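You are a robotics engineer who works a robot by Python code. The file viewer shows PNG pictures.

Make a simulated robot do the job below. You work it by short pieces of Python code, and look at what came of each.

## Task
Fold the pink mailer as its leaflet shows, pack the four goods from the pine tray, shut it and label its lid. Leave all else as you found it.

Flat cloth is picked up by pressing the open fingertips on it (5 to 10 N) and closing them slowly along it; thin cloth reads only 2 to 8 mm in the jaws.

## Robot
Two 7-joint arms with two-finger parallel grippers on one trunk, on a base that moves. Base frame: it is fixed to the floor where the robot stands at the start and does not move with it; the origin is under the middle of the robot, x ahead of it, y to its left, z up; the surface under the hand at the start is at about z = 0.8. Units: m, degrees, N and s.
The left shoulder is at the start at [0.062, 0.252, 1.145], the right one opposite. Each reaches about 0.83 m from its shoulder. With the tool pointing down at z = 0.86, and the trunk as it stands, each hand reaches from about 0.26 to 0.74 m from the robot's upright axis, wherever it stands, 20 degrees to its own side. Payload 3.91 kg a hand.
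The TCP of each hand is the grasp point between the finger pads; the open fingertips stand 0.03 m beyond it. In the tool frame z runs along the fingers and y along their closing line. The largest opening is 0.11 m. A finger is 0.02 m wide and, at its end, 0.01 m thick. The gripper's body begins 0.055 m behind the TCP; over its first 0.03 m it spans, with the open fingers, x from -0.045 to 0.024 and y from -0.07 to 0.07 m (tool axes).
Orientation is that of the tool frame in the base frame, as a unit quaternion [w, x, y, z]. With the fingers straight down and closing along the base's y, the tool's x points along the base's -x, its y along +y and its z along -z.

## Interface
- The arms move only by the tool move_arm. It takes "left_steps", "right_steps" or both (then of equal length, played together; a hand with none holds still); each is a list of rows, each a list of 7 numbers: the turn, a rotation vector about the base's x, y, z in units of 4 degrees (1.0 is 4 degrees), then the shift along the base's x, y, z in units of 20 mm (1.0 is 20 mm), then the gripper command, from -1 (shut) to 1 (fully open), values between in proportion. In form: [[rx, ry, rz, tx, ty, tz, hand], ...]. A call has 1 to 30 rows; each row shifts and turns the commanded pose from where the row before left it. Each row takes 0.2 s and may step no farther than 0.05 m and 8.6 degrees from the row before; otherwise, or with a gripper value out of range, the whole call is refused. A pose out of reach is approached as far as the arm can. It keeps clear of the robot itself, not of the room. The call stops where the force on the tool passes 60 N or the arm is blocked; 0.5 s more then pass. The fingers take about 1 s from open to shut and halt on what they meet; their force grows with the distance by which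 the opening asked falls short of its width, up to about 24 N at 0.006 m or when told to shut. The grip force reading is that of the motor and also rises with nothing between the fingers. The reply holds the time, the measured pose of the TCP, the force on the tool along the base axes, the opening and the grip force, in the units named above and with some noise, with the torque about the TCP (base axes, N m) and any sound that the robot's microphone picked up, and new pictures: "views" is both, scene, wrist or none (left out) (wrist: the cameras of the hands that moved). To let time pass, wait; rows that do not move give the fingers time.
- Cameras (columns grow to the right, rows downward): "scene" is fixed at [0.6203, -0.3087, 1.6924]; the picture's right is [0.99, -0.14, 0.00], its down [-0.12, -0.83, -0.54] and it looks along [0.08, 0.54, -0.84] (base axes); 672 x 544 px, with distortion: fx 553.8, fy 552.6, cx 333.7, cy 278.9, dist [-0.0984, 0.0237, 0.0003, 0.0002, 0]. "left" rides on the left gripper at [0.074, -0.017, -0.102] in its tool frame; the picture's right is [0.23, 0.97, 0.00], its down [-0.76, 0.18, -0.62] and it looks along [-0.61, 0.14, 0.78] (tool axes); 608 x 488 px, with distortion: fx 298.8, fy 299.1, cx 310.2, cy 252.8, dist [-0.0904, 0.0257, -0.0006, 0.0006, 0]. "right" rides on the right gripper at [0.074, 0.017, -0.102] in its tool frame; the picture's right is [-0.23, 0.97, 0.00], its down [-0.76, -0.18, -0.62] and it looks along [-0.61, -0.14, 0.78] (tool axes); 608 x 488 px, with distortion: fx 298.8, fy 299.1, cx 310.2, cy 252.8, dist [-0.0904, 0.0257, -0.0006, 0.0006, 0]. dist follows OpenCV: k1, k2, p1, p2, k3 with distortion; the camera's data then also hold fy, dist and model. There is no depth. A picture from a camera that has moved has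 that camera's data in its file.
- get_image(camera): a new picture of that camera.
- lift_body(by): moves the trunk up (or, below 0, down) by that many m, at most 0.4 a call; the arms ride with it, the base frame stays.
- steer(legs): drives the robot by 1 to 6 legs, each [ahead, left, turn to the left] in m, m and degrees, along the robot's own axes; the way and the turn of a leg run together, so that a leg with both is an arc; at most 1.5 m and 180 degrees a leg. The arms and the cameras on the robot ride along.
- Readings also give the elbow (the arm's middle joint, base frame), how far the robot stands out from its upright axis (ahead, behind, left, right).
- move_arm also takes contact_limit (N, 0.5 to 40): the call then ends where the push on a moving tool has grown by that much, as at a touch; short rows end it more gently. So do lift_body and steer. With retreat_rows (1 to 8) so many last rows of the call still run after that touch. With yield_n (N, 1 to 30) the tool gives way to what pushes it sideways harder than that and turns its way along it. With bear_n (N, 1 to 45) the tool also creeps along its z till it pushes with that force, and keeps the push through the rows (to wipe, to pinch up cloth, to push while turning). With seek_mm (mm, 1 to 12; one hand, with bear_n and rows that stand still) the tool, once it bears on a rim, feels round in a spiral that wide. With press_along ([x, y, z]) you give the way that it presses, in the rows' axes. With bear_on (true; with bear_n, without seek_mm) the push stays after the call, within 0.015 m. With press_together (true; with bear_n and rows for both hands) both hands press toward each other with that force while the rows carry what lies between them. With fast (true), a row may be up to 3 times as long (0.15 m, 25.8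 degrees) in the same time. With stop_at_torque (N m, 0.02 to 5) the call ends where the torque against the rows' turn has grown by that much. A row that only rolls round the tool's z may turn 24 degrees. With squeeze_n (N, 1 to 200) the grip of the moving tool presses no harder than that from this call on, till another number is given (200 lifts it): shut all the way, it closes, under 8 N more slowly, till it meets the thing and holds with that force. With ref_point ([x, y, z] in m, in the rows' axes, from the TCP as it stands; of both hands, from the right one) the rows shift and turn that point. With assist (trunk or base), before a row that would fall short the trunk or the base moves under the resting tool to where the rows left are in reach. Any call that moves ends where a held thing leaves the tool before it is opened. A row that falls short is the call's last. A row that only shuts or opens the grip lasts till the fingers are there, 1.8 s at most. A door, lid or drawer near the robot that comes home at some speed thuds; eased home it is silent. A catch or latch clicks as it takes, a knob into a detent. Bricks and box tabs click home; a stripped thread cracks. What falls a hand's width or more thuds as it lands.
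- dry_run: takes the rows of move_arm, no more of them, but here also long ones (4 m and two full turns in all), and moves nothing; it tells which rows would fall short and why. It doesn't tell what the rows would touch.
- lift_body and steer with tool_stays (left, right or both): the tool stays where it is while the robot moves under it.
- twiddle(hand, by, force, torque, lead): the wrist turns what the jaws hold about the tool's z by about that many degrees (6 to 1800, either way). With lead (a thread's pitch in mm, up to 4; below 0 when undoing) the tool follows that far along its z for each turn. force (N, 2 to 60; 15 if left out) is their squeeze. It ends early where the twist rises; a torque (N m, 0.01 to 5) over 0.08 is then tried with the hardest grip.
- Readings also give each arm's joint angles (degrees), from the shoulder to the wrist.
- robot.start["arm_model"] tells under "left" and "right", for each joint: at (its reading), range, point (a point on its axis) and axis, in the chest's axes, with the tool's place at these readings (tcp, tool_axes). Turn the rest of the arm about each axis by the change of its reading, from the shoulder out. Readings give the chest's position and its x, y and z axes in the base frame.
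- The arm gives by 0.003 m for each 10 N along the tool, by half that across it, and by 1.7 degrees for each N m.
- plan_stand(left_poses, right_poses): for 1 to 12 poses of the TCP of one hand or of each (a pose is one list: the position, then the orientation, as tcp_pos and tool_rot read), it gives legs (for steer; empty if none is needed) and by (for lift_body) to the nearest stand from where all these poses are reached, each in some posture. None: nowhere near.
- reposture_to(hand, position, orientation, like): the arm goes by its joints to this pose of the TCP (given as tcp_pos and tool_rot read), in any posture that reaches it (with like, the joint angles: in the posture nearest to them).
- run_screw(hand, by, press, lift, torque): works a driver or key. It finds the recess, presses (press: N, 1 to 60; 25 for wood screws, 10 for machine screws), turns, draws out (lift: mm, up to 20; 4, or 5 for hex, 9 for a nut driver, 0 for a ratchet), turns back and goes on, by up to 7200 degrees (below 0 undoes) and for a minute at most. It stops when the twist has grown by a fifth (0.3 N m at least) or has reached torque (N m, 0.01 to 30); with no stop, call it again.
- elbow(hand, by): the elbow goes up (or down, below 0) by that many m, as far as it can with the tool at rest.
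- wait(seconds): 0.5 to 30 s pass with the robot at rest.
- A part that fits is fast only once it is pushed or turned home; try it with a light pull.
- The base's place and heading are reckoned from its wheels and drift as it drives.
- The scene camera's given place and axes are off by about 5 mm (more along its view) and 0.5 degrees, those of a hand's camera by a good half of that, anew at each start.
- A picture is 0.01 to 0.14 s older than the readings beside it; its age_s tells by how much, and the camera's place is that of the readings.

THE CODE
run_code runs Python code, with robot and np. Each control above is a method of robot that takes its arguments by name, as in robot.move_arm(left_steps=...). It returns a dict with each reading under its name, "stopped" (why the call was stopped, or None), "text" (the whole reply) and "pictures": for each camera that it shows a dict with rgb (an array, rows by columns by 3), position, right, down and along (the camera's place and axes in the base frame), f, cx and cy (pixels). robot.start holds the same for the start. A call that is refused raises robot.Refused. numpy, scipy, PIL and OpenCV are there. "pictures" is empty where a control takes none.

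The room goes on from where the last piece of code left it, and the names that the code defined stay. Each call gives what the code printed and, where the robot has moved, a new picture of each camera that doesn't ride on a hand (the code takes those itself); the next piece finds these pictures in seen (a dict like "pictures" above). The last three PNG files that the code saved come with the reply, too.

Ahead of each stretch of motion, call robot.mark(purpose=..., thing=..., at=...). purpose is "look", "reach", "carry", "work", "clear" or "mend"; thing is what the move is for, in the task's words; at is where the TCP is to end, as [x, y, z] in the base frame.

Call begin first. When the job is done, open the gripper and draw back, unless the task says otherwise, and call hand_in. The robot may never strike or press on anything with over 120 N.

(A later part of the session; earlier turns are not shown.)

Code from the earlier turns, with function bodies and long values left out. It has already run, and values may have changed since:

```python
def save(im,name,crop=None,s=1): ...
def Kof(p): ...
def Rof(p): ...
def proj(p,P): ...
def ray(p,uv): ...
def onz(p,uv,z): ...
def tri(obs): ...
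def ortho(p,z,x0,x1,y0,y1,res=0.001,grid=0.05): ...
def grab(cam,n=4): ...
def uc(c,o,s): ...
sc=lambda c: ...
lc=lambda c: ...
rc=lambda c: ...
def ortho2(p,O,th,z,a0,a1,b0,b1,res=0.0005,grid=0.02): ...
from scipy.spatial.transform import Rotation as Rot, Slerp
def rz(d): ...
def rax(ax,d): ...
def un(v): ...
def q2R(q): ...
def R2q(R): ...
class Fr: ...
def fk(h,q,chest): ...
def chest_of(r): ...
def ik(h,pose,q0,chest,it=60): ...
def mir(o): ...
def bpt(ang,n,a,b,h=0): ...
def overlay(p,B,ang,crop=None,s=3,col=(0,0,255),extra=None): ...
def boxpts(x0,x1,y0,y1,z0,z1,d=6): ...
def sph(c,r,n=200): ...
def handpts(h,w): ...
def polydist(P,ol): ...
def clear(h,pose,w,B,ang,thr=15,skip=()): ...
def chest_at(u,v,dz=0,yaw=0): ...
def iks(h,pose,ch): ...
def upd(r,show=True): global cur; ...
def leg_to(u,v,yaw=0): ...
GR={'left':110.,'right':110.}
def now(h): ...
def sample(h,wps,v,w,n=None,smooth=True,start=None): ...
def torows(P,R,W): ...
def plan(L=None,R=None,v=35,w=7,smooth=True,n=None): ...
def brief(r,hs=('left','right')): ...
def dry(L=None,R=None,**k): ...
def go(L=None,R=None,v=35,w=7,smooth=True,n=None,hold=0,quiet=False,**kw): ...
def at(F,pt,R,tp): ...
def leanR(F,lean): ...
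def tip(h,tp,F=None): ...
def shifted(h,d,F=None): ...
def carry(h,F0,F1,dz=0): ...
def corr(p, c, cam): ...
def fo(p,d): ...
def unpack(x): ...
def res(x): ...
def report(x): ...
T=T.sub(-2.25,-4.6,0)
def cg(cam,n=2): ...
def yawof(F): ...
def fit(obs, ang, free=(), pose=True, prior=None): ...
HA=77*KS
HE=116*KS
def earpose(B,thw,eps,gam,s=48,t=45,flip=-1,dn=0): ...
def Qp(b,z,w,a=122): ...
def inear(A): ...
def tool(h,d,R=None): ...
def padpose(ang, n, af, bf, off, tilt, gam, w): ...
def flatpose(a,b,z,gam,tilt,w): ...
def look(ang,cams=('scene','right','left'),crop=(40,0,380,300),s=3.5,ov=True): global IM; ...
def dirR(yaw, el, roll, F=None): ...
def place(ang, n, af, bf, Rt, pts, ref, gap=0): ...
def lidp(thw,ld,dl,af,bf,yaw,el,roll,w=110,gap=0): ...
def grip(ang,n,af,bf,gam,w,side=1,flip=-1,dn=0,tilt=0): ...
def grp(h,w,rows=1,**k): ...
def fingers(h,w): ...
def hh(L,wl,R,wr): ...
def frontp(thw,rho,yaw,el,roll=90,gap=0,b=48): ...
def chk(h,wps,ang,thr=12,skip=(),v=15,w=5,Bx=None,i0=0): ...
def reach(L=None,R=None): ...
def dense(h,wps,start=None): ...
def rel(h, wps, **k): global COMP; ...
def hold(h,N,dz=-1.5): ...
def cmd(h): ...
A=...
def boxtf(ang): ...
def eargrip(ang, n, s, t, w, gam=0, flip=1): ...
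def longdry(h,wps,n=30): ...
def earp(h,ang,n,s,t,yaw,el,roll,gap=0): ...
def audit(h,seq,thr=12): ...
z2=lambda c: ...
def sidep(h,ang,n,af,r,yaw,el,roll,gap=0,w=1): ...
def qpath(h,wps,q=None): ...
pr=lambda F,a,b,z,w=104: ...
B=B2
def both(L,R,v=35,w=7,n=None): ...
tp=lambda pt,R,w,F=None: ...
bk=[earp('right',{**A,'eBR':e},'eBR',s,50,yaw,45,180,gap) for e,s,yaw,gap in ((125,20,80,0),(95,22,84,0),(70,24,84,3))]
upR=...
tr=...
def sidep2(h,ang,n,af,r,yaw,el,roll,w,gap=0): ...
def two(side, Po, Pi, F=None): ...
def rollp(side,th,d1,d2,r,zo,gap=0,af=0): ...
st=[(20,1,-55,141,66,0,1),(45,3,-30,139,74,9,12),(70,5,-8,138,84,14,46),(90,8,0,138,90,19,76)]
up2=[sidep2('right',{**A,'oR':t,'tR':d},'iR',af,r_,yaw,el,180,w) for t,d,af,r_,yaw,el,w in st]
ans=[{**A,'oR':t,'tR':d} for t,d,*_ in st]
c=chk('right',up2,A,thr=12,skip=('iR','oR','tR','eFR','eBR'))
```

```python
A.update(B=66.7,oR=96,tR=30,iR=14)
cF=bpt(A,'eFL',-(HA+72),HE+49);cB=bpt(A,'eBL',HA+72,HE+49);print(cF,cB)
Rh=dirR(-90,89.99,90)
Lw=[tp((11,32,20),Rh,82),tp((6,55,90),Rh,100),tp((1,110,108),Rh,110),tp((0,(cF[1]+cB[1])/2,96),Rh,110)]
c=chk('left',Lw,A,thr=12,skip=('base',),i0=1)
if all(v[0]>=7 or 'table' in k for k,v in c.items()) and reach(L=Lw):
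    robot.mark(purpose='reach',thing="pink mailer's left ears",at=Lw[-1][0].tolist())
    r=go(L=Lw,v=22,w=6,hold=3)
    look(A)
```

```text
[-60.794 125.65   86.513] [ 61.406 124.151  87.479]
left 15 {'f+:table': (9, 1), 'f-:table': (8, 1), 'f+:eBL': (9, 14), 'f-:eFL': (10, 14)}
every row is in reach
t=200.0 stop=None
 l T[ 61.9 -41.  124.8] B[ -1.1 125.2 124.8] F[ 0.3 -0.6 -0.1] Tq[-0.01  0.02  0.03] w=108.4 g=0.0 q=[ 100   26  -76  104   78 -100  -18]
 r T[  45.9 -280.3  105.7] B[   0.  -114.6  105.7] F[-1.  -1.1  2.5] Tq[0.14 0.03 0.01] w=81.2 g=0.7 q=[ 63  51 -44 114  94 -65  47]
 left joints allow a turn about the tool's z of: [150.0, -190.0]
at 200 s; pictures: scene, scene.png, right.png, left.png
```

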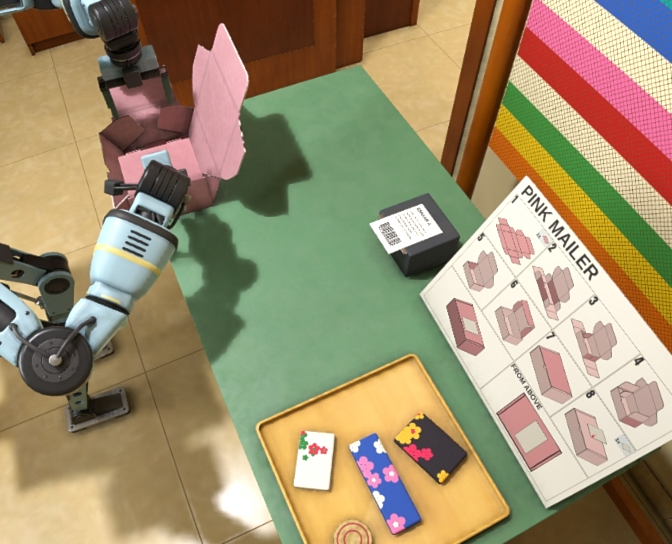

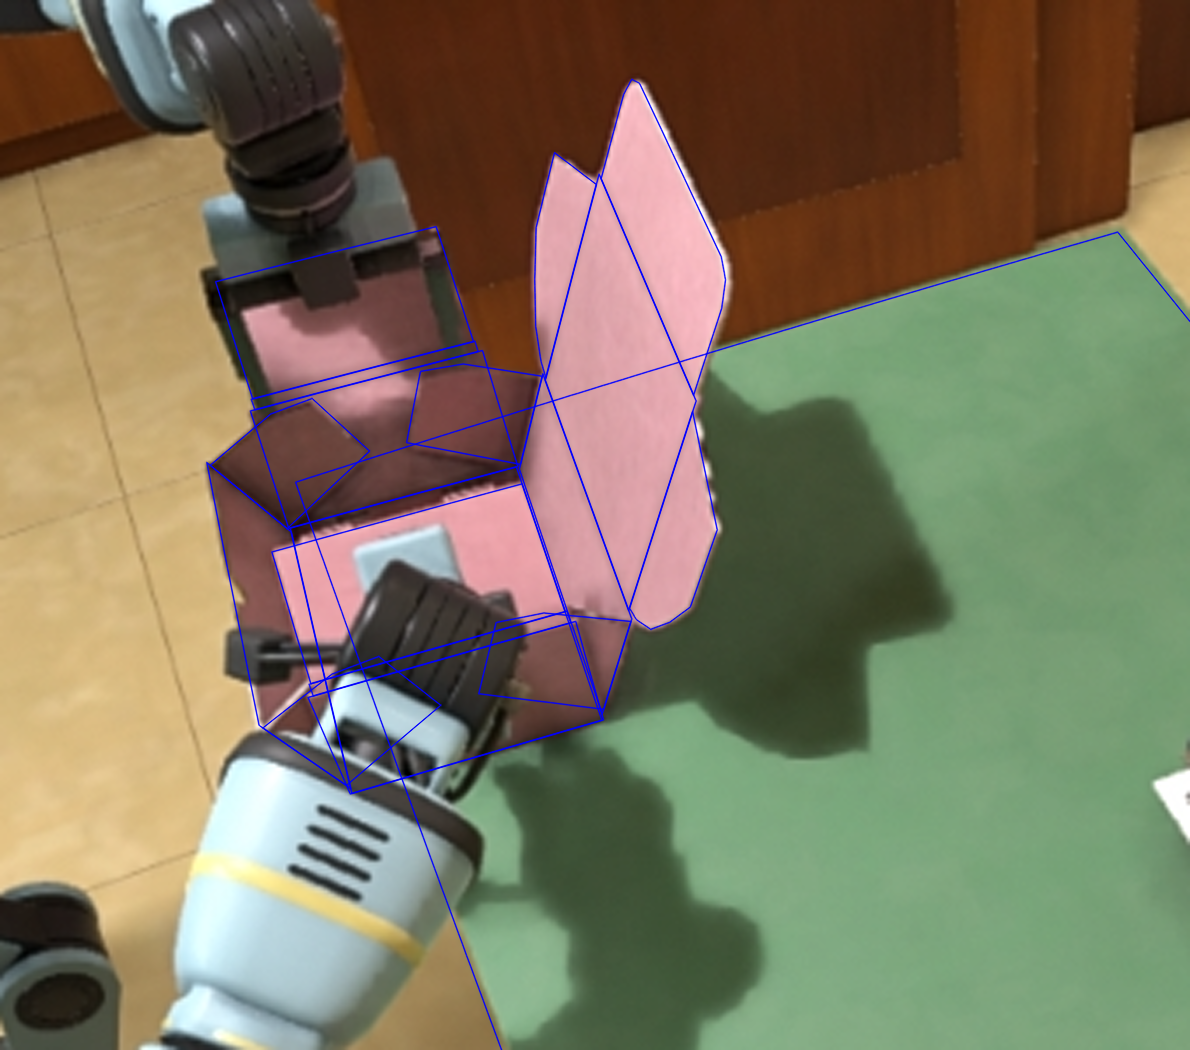

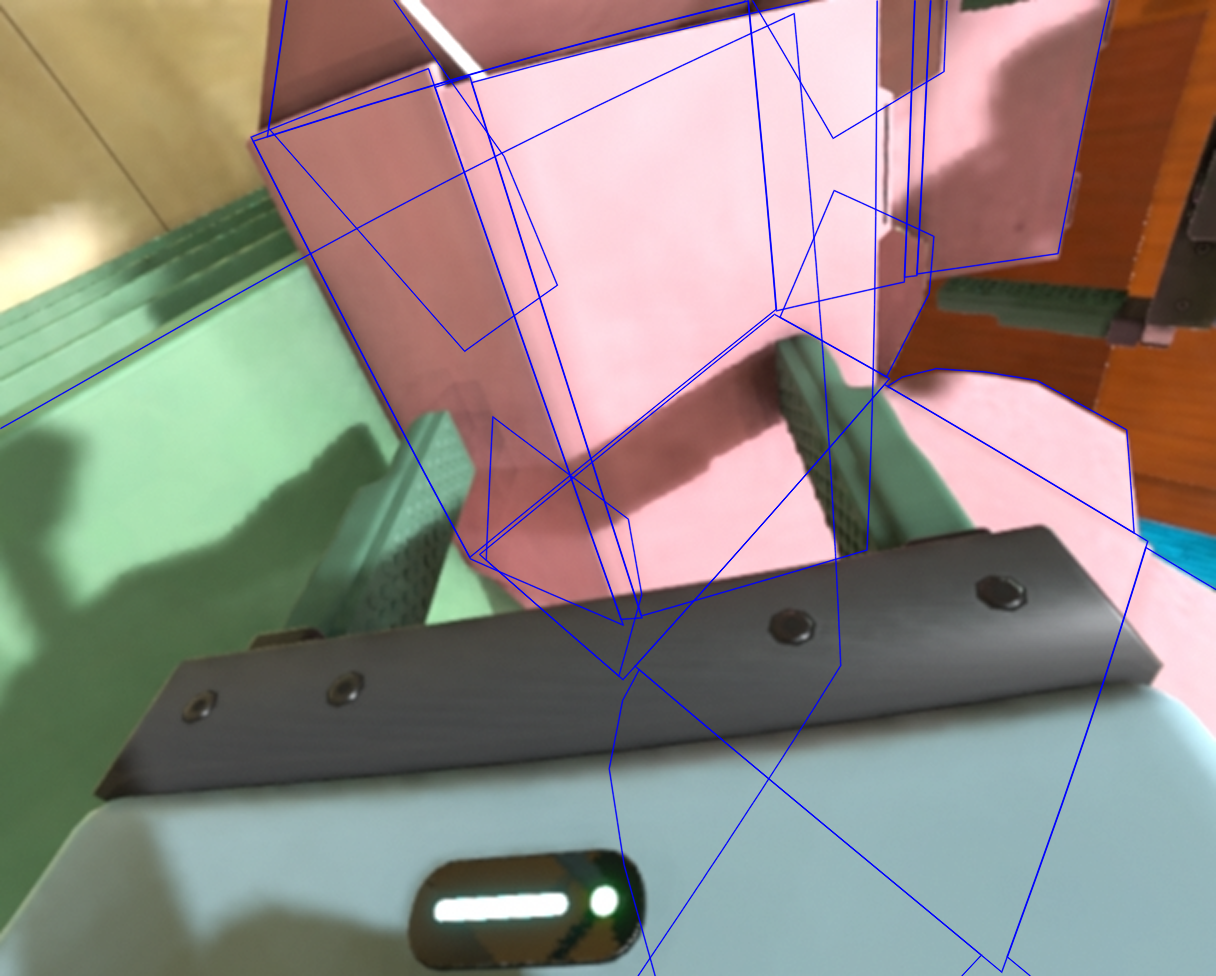

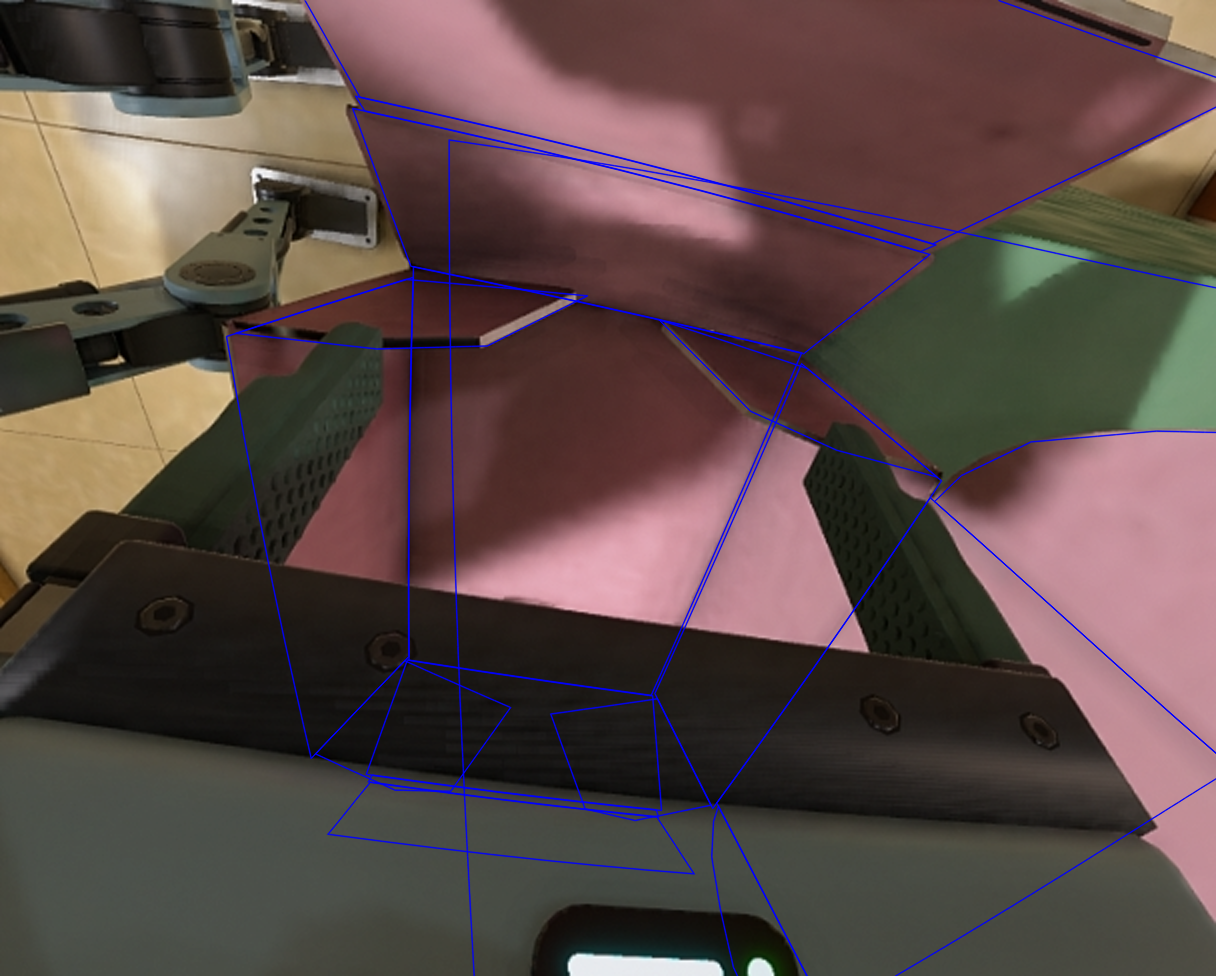

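```python
def rowsto(h,wps,start=None):
    P0,R0=start or now(h);P=np.array([P0]+[w[0] for w in wps]);R=Rot.from_matrix(np.array([R0]+[w[1] for w in wps]))
    return torows(P,R,np.array([w[2] for w in wps],float))
def play(L=None,R=None,hold=0,quiet=False,**kw):
    rows={h:rowsto(h,x) for h,x in (('left',L),('right',R)) if x}
    if hold: rows={h:np.r_[r,np.tile(np.r_[np.zeros(6),r[-1,6]],(hold,1))] for h,r in rows.items()}
    r=upd(robot.move_arm(**{h+'_steps':x.tolist() for h,x in rows.items()},**kw),False)
    for h,x in rows.items(): GR[h]=(x[-1,6]+1)*55
    if not quiet: brief(r)
    return r
def earhold(th,e=77,t=48,side='L',dz=0):
    an={**A,'F':th,'eF'+side:e};sb=1 if side=='L' else -1
    c=bpt(an,'eF'+side,-(HA+72.05),sb*(HE+t))
    return tp((0,c[1],c[2]+dz),Rh,min(110,2*(abs(c[0])-3.5)))
Lw=[earhold(66.5,dz=4),earhold(66.5,dz=0.5)]+[earhold(t) for t in (69.5,72,74.5,77,79,81,83,85)]
print([(B.inv(p[0]).round(1).tolist(),round(p[2],1)) for p in Lw])
P0,R0=now('right');Rw=[(P0+B.R@np.array([0,-2.5,0])/1000*min(1,(i+1)/7),R0,GR['right']) for i in range(len(Lw))]
robot.mark(purpose='work',thing="pink mailer's front and back walls, held upright by the left ears",at=Lw[-1][0].tolist())
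r=play(L=Lw,R=Rw,hold=3)
A.update(F=85,B=85,oR=92,tR=34)
look(A)
```

```text
[([0.0, 124.6, 120.2], 110), ([0.0, 124.6, 116.7], 110), ([0.0, 124.6, 115.4], np.float64(106.9)), ([0.0, 124.6, 114.5], np.float64(99.6)), ([0.0, 124.6, 113.4], np.float64(92.4)), ([0.0, 124.6, 112.2], np.float64(85.3)), ([0.0, 124.6, 111.2], np.float64(79.7)), ([0.0, 124.6, 110.0], np.float64(74.2)), ([0.0, 124.6, 108.7], np.float64(68.8)), ([0.0, 124.6, 107.4], np.float64(63.4))]
t=203.2 stop=None
 l T[ 63.6 -41.4 110.8] B[  0.6 125.  110.8] F[-1.1  2.6  9.3] Tq[ 0.06 -0.05  0.  ] w=63.0 g=0.1 q=[ 99  26 -77 104  76 -98 -18]
 r T[  45.9 -283.   106.5] B[   0.2 -117.3  106.5] F[-0.3 -3.3  1.1] Tq[0.09 0.01 0.  ] w=80.6 g=0.1 q=[ 63  51 -44 114  94 -65  47]
 left joints allow a turn about the tool's z of: [150.0, -190.0]
 right joints allow a turn about the tool's z of: [120.0, -220.0]
at 203 s; pictures: scene, scene.png, right.png, left.png
```

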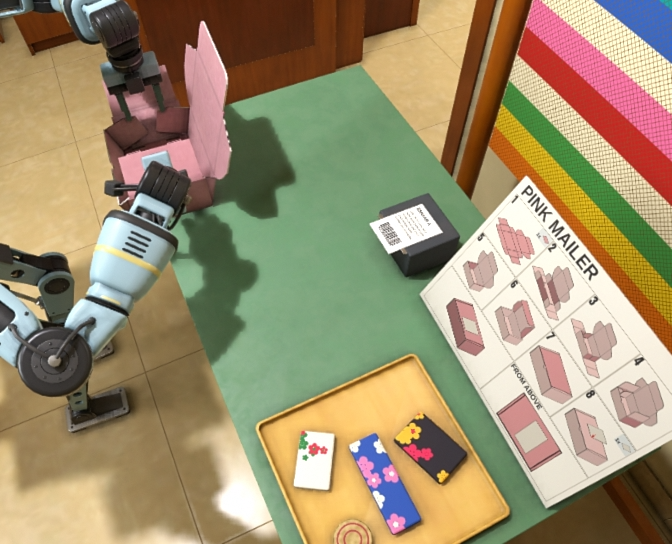

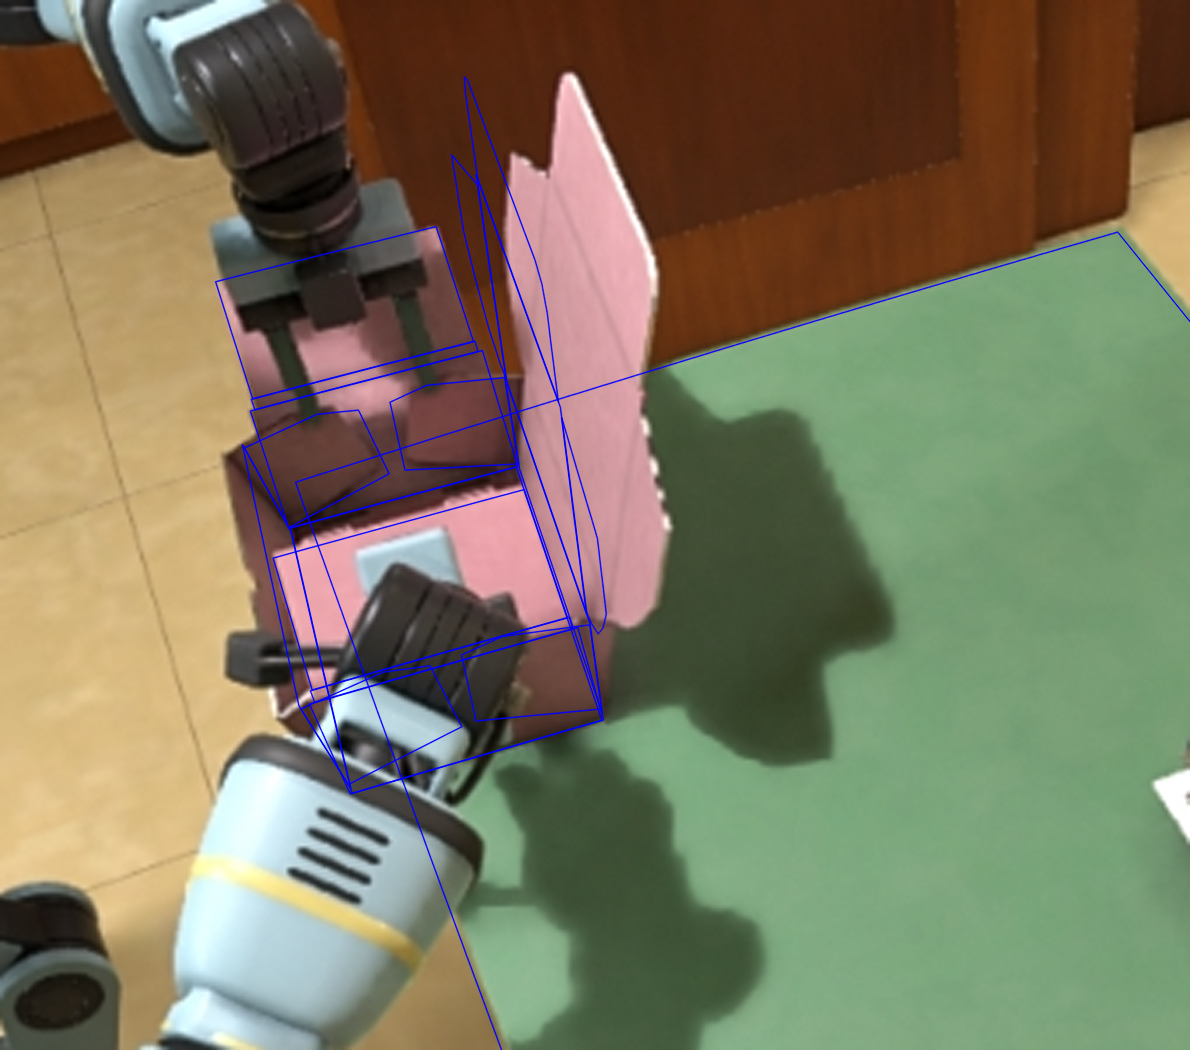

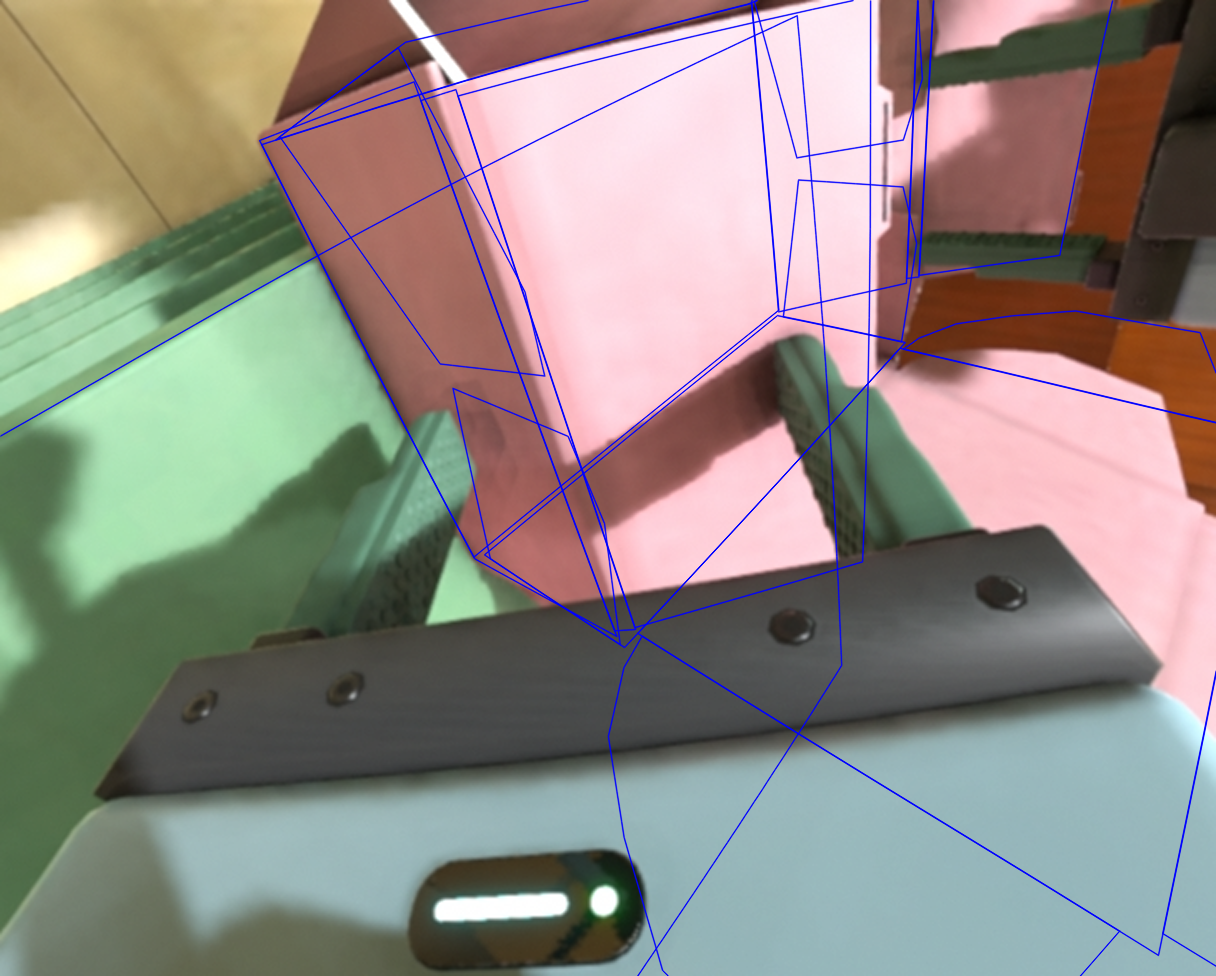

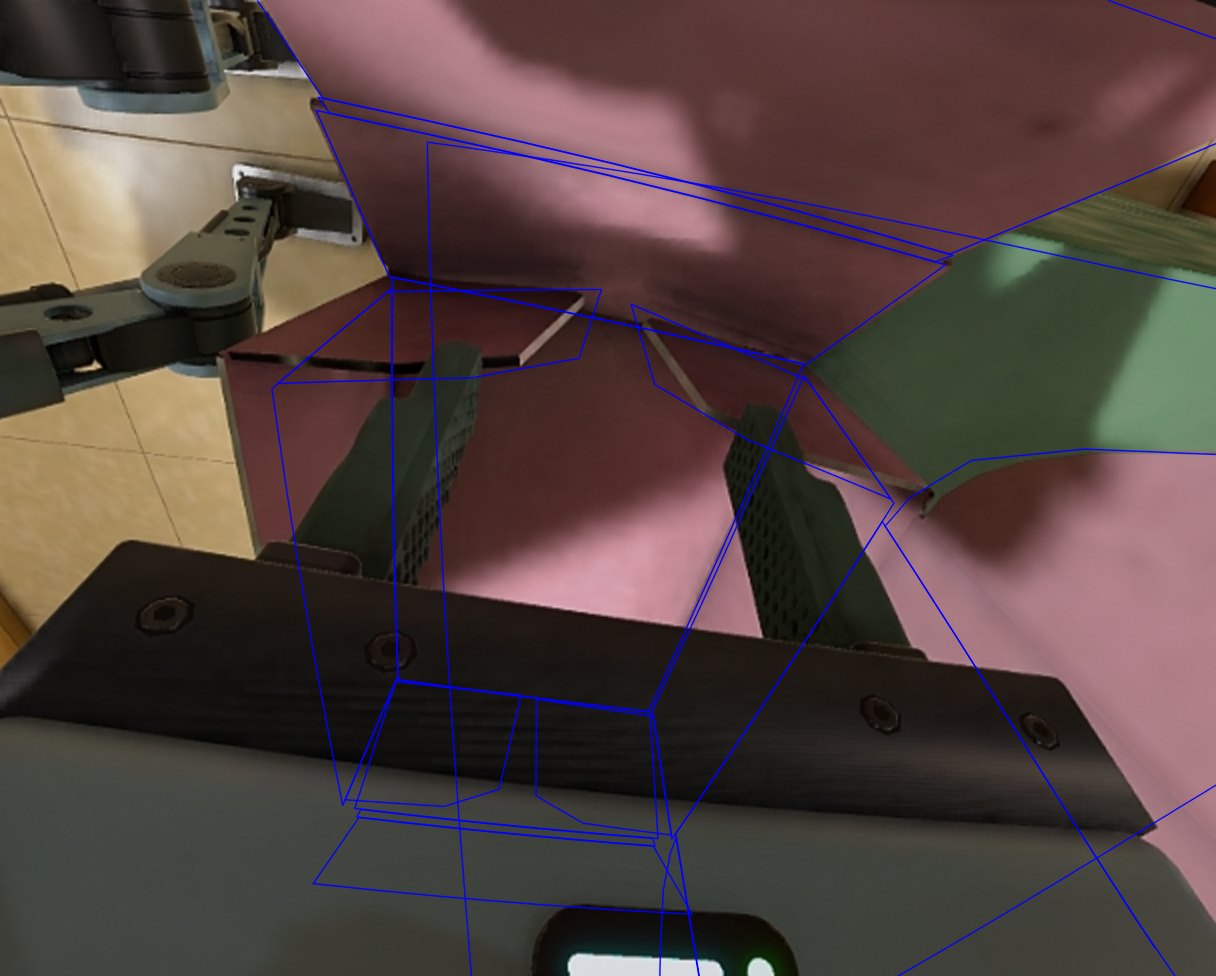

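```python
obs=[('left','F',(-153,113.8,-1),(220,356)),('left','eFL',(-135.1,187.2,0),(520,360)),('left','eBL',(135.1,187.2,0),(701,408)),('left','B',(152,113.8,0),(931,494)),
('left','oL',(-76.5,195.2,1.5),(312,105)),('left','oL',(76.5,195.2,1.5),(950,259)),('left','oL',(-76.5,117.7,1.5),(389,274)),('left','oL',(76.5,117.7,1.5),(806,364)),
('scene','dL',(270.8,175.6),(513,152)),('scene','lid',(299.2,-106.9),(641,402)),('scene','F',(-153,-113.8,0),(277,716)),('scene','F',(-153,113.8,0),(223,456)),
('scene','iR',(-70.6,-276.6,-1.5),(272,551)),('scene','iR',(70.6,-276.6,-1.5),(523,485)),('scene','oR',(76.5,-117.7,-1.5),(604,719)),
('right','oR',(-76.5,-117.7,-1.5),(258,134)),('right','oR',(-76.5,-195.2,-1.5),(424,64)),('right','iR',(-55.5,-276.6,-1.5),(880,88)),('right','iR',(-25,-276.6,-1.5),(878,240)),('right','oR',(76.5,-117.7,-1.5),(470,560))]
B2,A2=fit(obs,{**A,'F':75,'B':75,'oR':96},('F','B','eFL','eBL','oR','tR','oL'))
save(overlay(IM['left'],B2,A2,None,2),'a.png');save(overlay(IM['right'],B2,A2,None,2),'b.png')
print(tip('left',(0,0,30),B2),(B2.R.T@now('left')[1]).round(3))
```

```text
pose [  53.4 -164.4   -4.3] {'F': np.float64(75.0), 'B': np.float64(73.9), 'eFL': np.float64(76.1), 'eBL': np.float64(77.7), 'oR': np.float64(94.1), 'tR': np.float64(32.9), 'oL': np.float64(44.3)} res [-1.9  3.8  1.1 -0.1  3.7  0.7  1.4  2.8  0.5 -0.6 -1.3  0.8 -1.   0.5 -0.2  0.2 -0.7 -1.5 -0.9 -1.7 -1.4 -1.2 -0.9 -2.1 -0.8  0.7 -1.  -0.  -1.1  0.4  0.
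  0.6  0.5  2.  -0.2 -1.3 -0.1  0.7  1.5 -1.5]
[  1.14 123.39  80.8 ] [[-0.004  1.     0.006]
 [ 1.     0.004 -0.001]
 [-0.001  0.006 -1.   ]]
at 203 s; pictures: a.png, b.png
```

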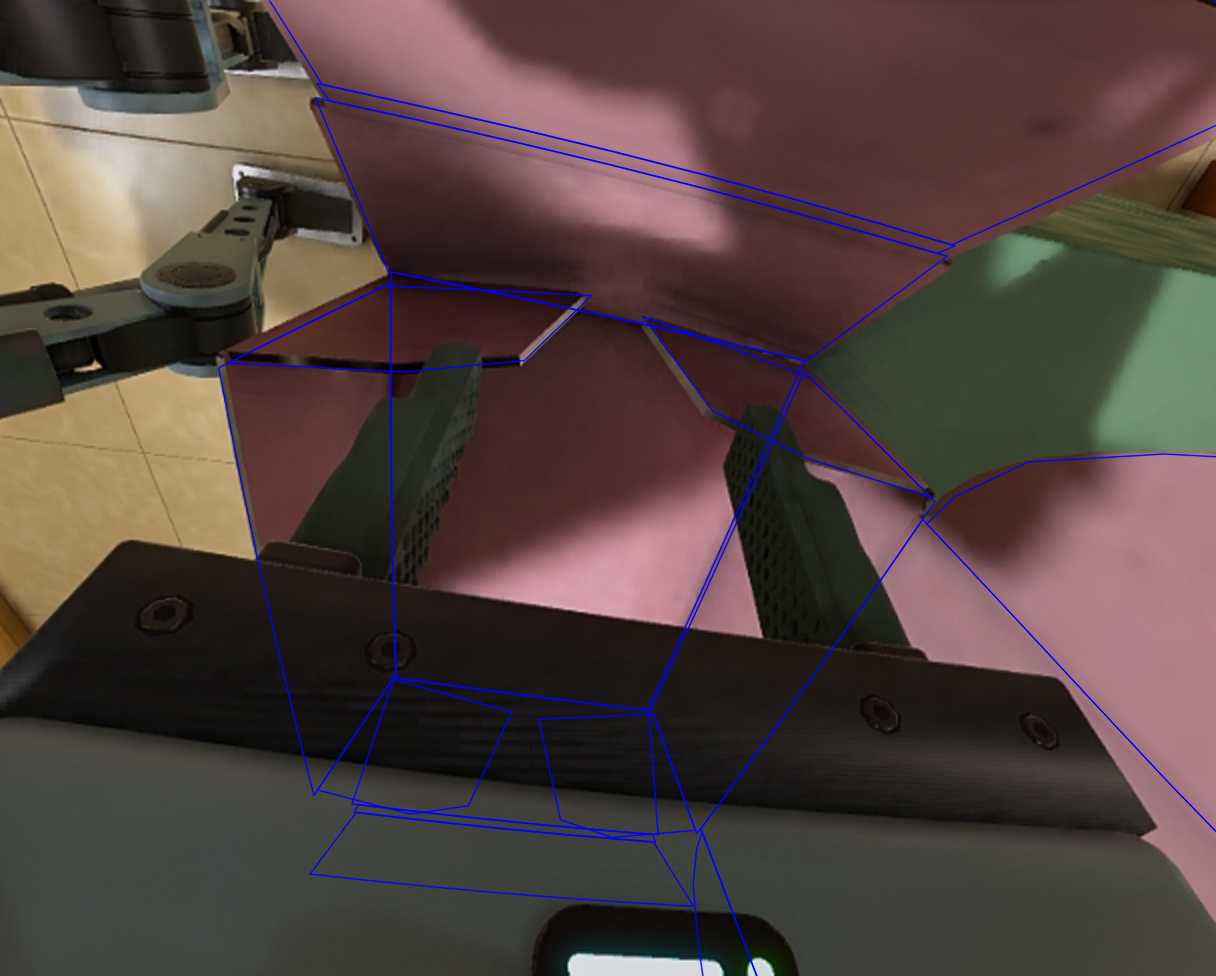

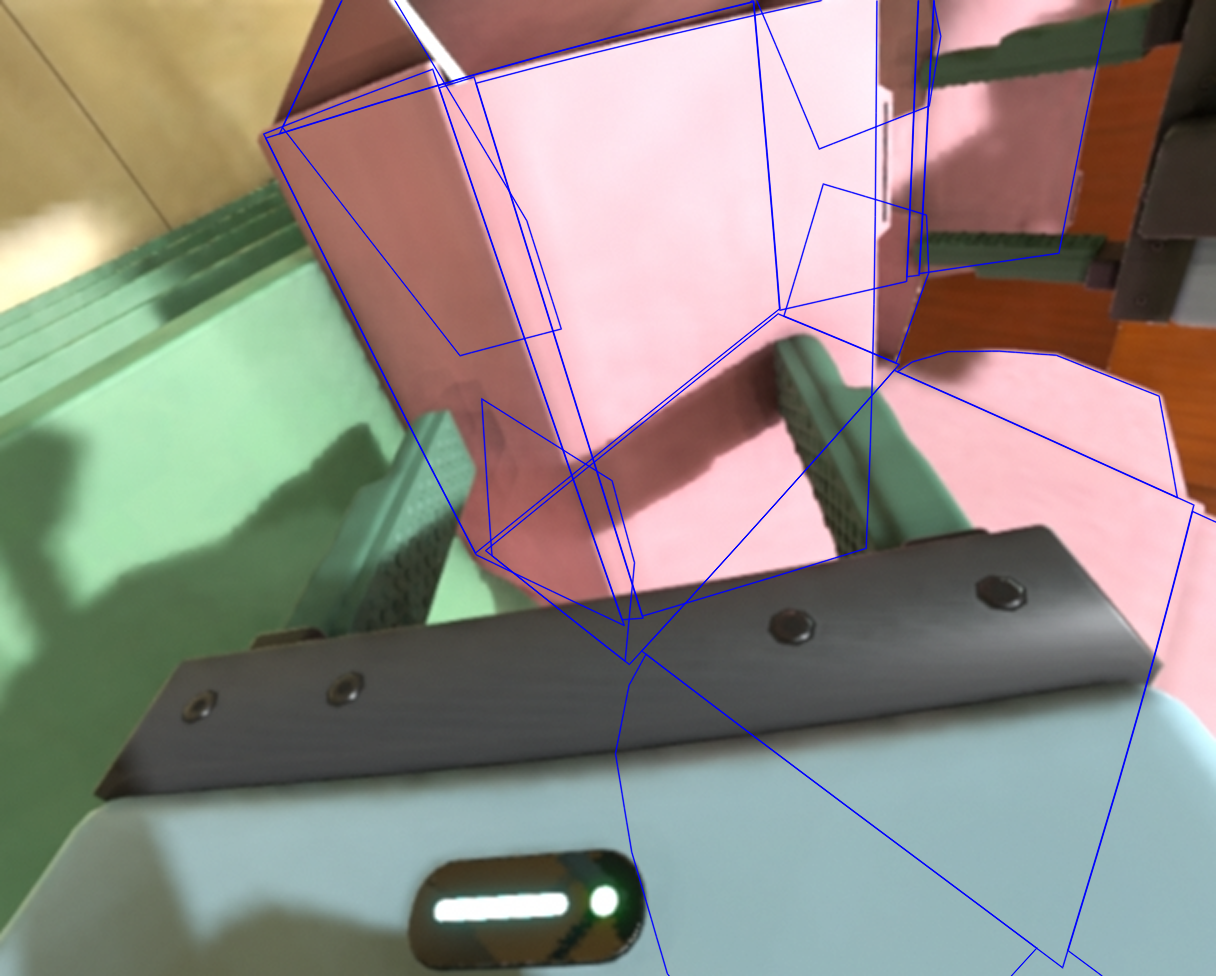

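```python
B=T.sub(53.6,-165,-4.25);A.update(F=75,B=74,oR=94,tR=33)
def earpt(th,t,e=77):
    s=np.interp(t,[0,49,73.4],[74.5,72,59.6]);return bpt({**A,'F':th,'eFL':e},'eFL',-(HA+s),HE+t)
c0=earpt(74.5,63);P0,R0=now('left');w0=GR['left'];print(c0,w0)
ths=np.linspace(74.5,86,8)[1:]
zs=[0]*3+[(earpt(t,63)-c0)[2]*0.88 for t in ths];zs+=zs[-1:]
ws=[w0]*4+[w0+2*(abs(earpt(t,63)[0])-abs(c0[0])) for t in ths]
Lw=[(P0+[0,0,z/1000],R0,w) for z,w in zip(zs,ws)]
print(np.round(zs,1),np.round(ws,1))
P0,R0=now('right');Rw=[(P0+B.R@np.array([0,-6.5,-1.5])/1000*min(1,(i+1)/4),R0,GR['right']) for i in range(len(Lw))]
robot.mark(purpose='work',thing="pink mailer's front and back walls, held upright by the left ears",at=Lw[-1][0].tolist())
r=play(L=Lw,R=Rw,hold=3)
A.update(F=86,B=86,oR=89,tR=38)
look(A)
```

```text
[-33.724 127.968  80.43 ] 63.44956244817473
[ 0.   0.   0.  -1.1 -2.2 -3.4 -4.7 -6.  -7.3 -8.7 -8.7] [63.4 63.4 63.4 63.4 59.  54.5 50.2 45.9 41.8 37.7 33.7]
t=206.1 stop=None
 l T[ 63.  -41.3 102.7] B[  0.2 124.1 102.7] F[-1.6 -0.   9.9] Tq[ 0.02  0.05 -0.01] w=32.9 g=0.0 q=[ 98  26 -78 104  75 -98 -19]
 r T[  44.3 -289.8  103.6] B[  -0.  -125.1  103.6] F[-0.8 -2.4  1.7] Tq[ 0.09 -0.02  0.  ] w=81.1 g=0.0 q=[ 62  52 -43 114  95 -65  46]
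 left joints allow a turn about the tool's z of: [150.0, -190.0]
 right joints allow a turn about the tool's z of: [120.0, -210.0]
at 206 s; pictures: scene, scene.png, right.png, left.png
```

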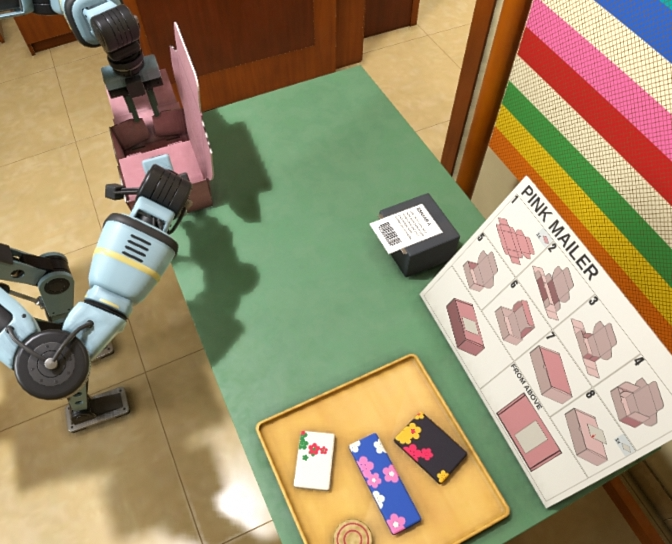

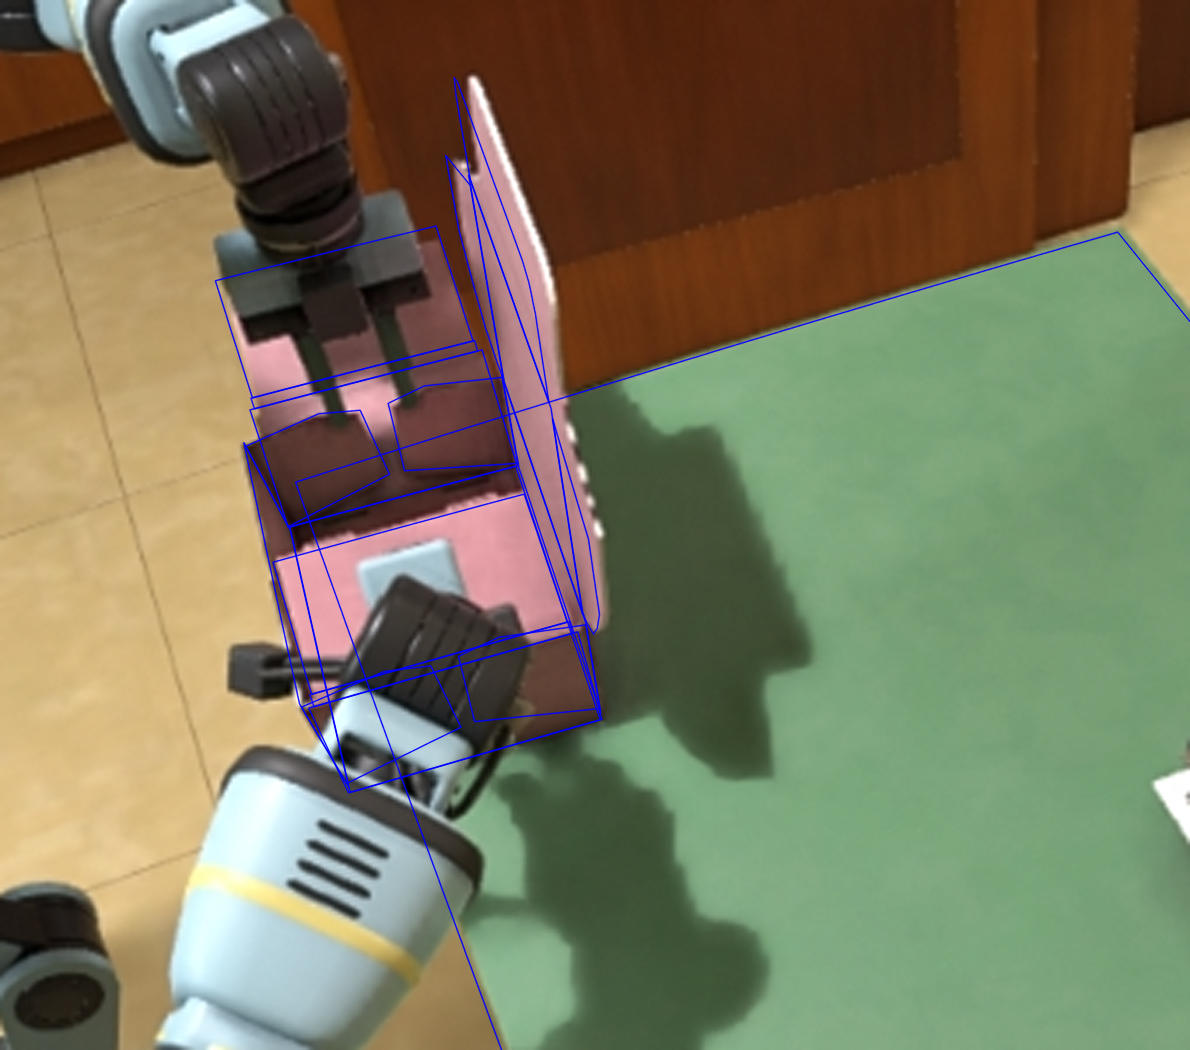

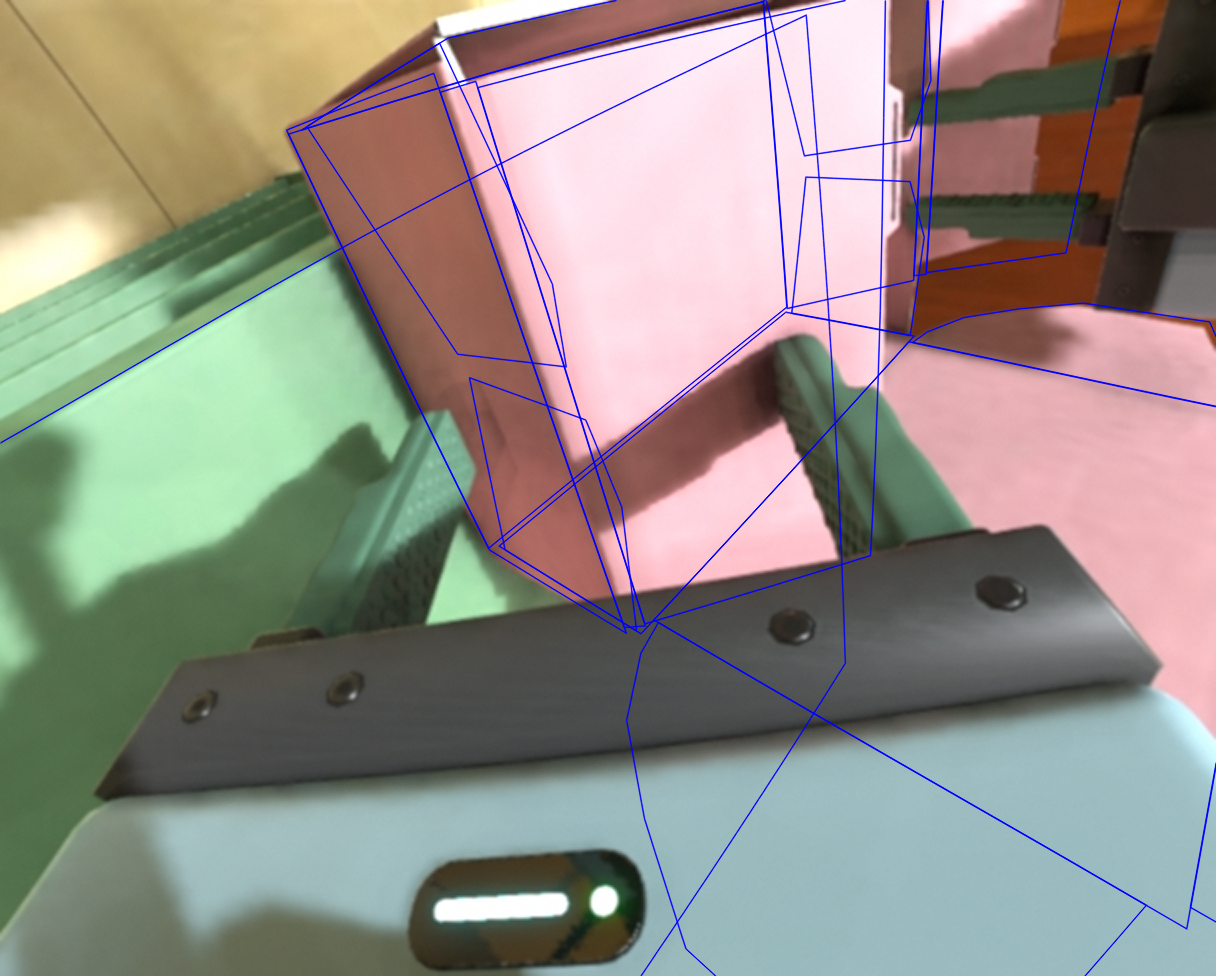

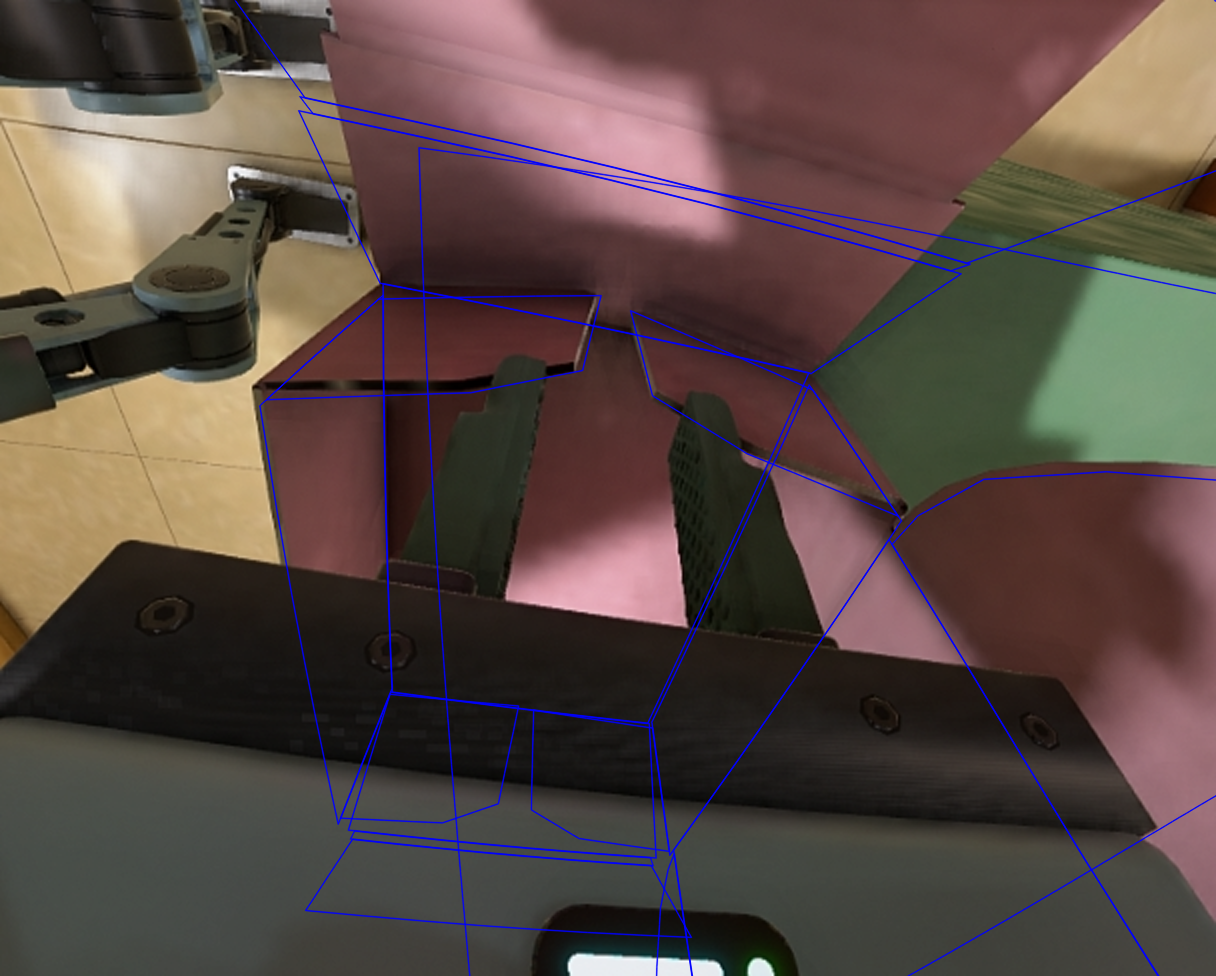

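```python
obs=[('left','F',(-153,113.8,-1),(255,386)),('left','eFL',(-135.1,187.2,0),(578,366)),('left','eBL',(135.1,187.2,0),(652,394)),('left','B',(152,113.8,0),(904,508)),
('left','oL',(-76.5,195.2,1.5),(323,33)),('left','oL',(76.5,195.2,1.5),(963,207)),('left','oL',(-76.5,117.7,1.5),(381,282)),('left','oL',(76.5,117.7,1.5),(812,373)),
('scene','dL',(270.8,175.6),(455,158)),('scene','tuck',(365.9,96.1),(473,78)),('scene','F',(-153,113.8,0),(244,444)),
('scene','iR',(-70.6,-276.6,-1.5),(275,558)),('scene','iR',(70.6,-276.6,-1.5),(525,493)),('scene','oR',(76.5,-117.7,-1.5),(603,720)),
('right','oR',(-76.5,-117.7,-1.5),(286,130)),('right','oR',(-76.5,-195.2,-1.5),(436,62)),('right','iR',(-55.5,-276.6,-1.5),(888,84)),('right','iR',(-25,-276.6,-1.5),(886,238)),('right','oR',(76.5,-117.7,-1.5),(487,550)),('right','F',(-153,-113.8,-1.5),(435,19))]
B2,A2=fit(obs,A,('F','B','eFL','eBL','oR','tR','oL'))
print(tip('right',(0,-40.5,30),B2),tip('right',(0,40.5,30),B2))
save(overlay(IM['right'],B2,A2,(130,0,400,200),4),'a.png');save(overlay(IM['right'],None,A2,(130,0,400,200),4),'b.png')
```

```text
pose [  53.4 -163.7   -4.4] {'F': np.float64(85.5), 'B': np.float64(84.1), 'eFL': np.float64(76.1), 'eBL': np.float64(77.7), 'oR': np.float64(89.8), 'tR': np.float64(38.6), 'oL': np.float64(29.9)} res [-1.1  4.1  0.8 -0.   3.7  0.6  2.5  3.8  0.4  1.  -1.1 -0.3 -1.1 -0.1  0.1  0.3 -0.5 -2.4 -1.7 -1.6 -0.8 -1.2 -1.5  0.4 -1.2 -0.7 -1.  -0.2 -0.4 -1.1  0.4
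  1.7 -0.1 -0.3 -0.4  0.8  0.4 -0.5  3.9 -0.2]
[   0.334 -131.247   53.429] [  0.401 -77.046 113.623]
at 206 s; pictures: a.png, b.png
```

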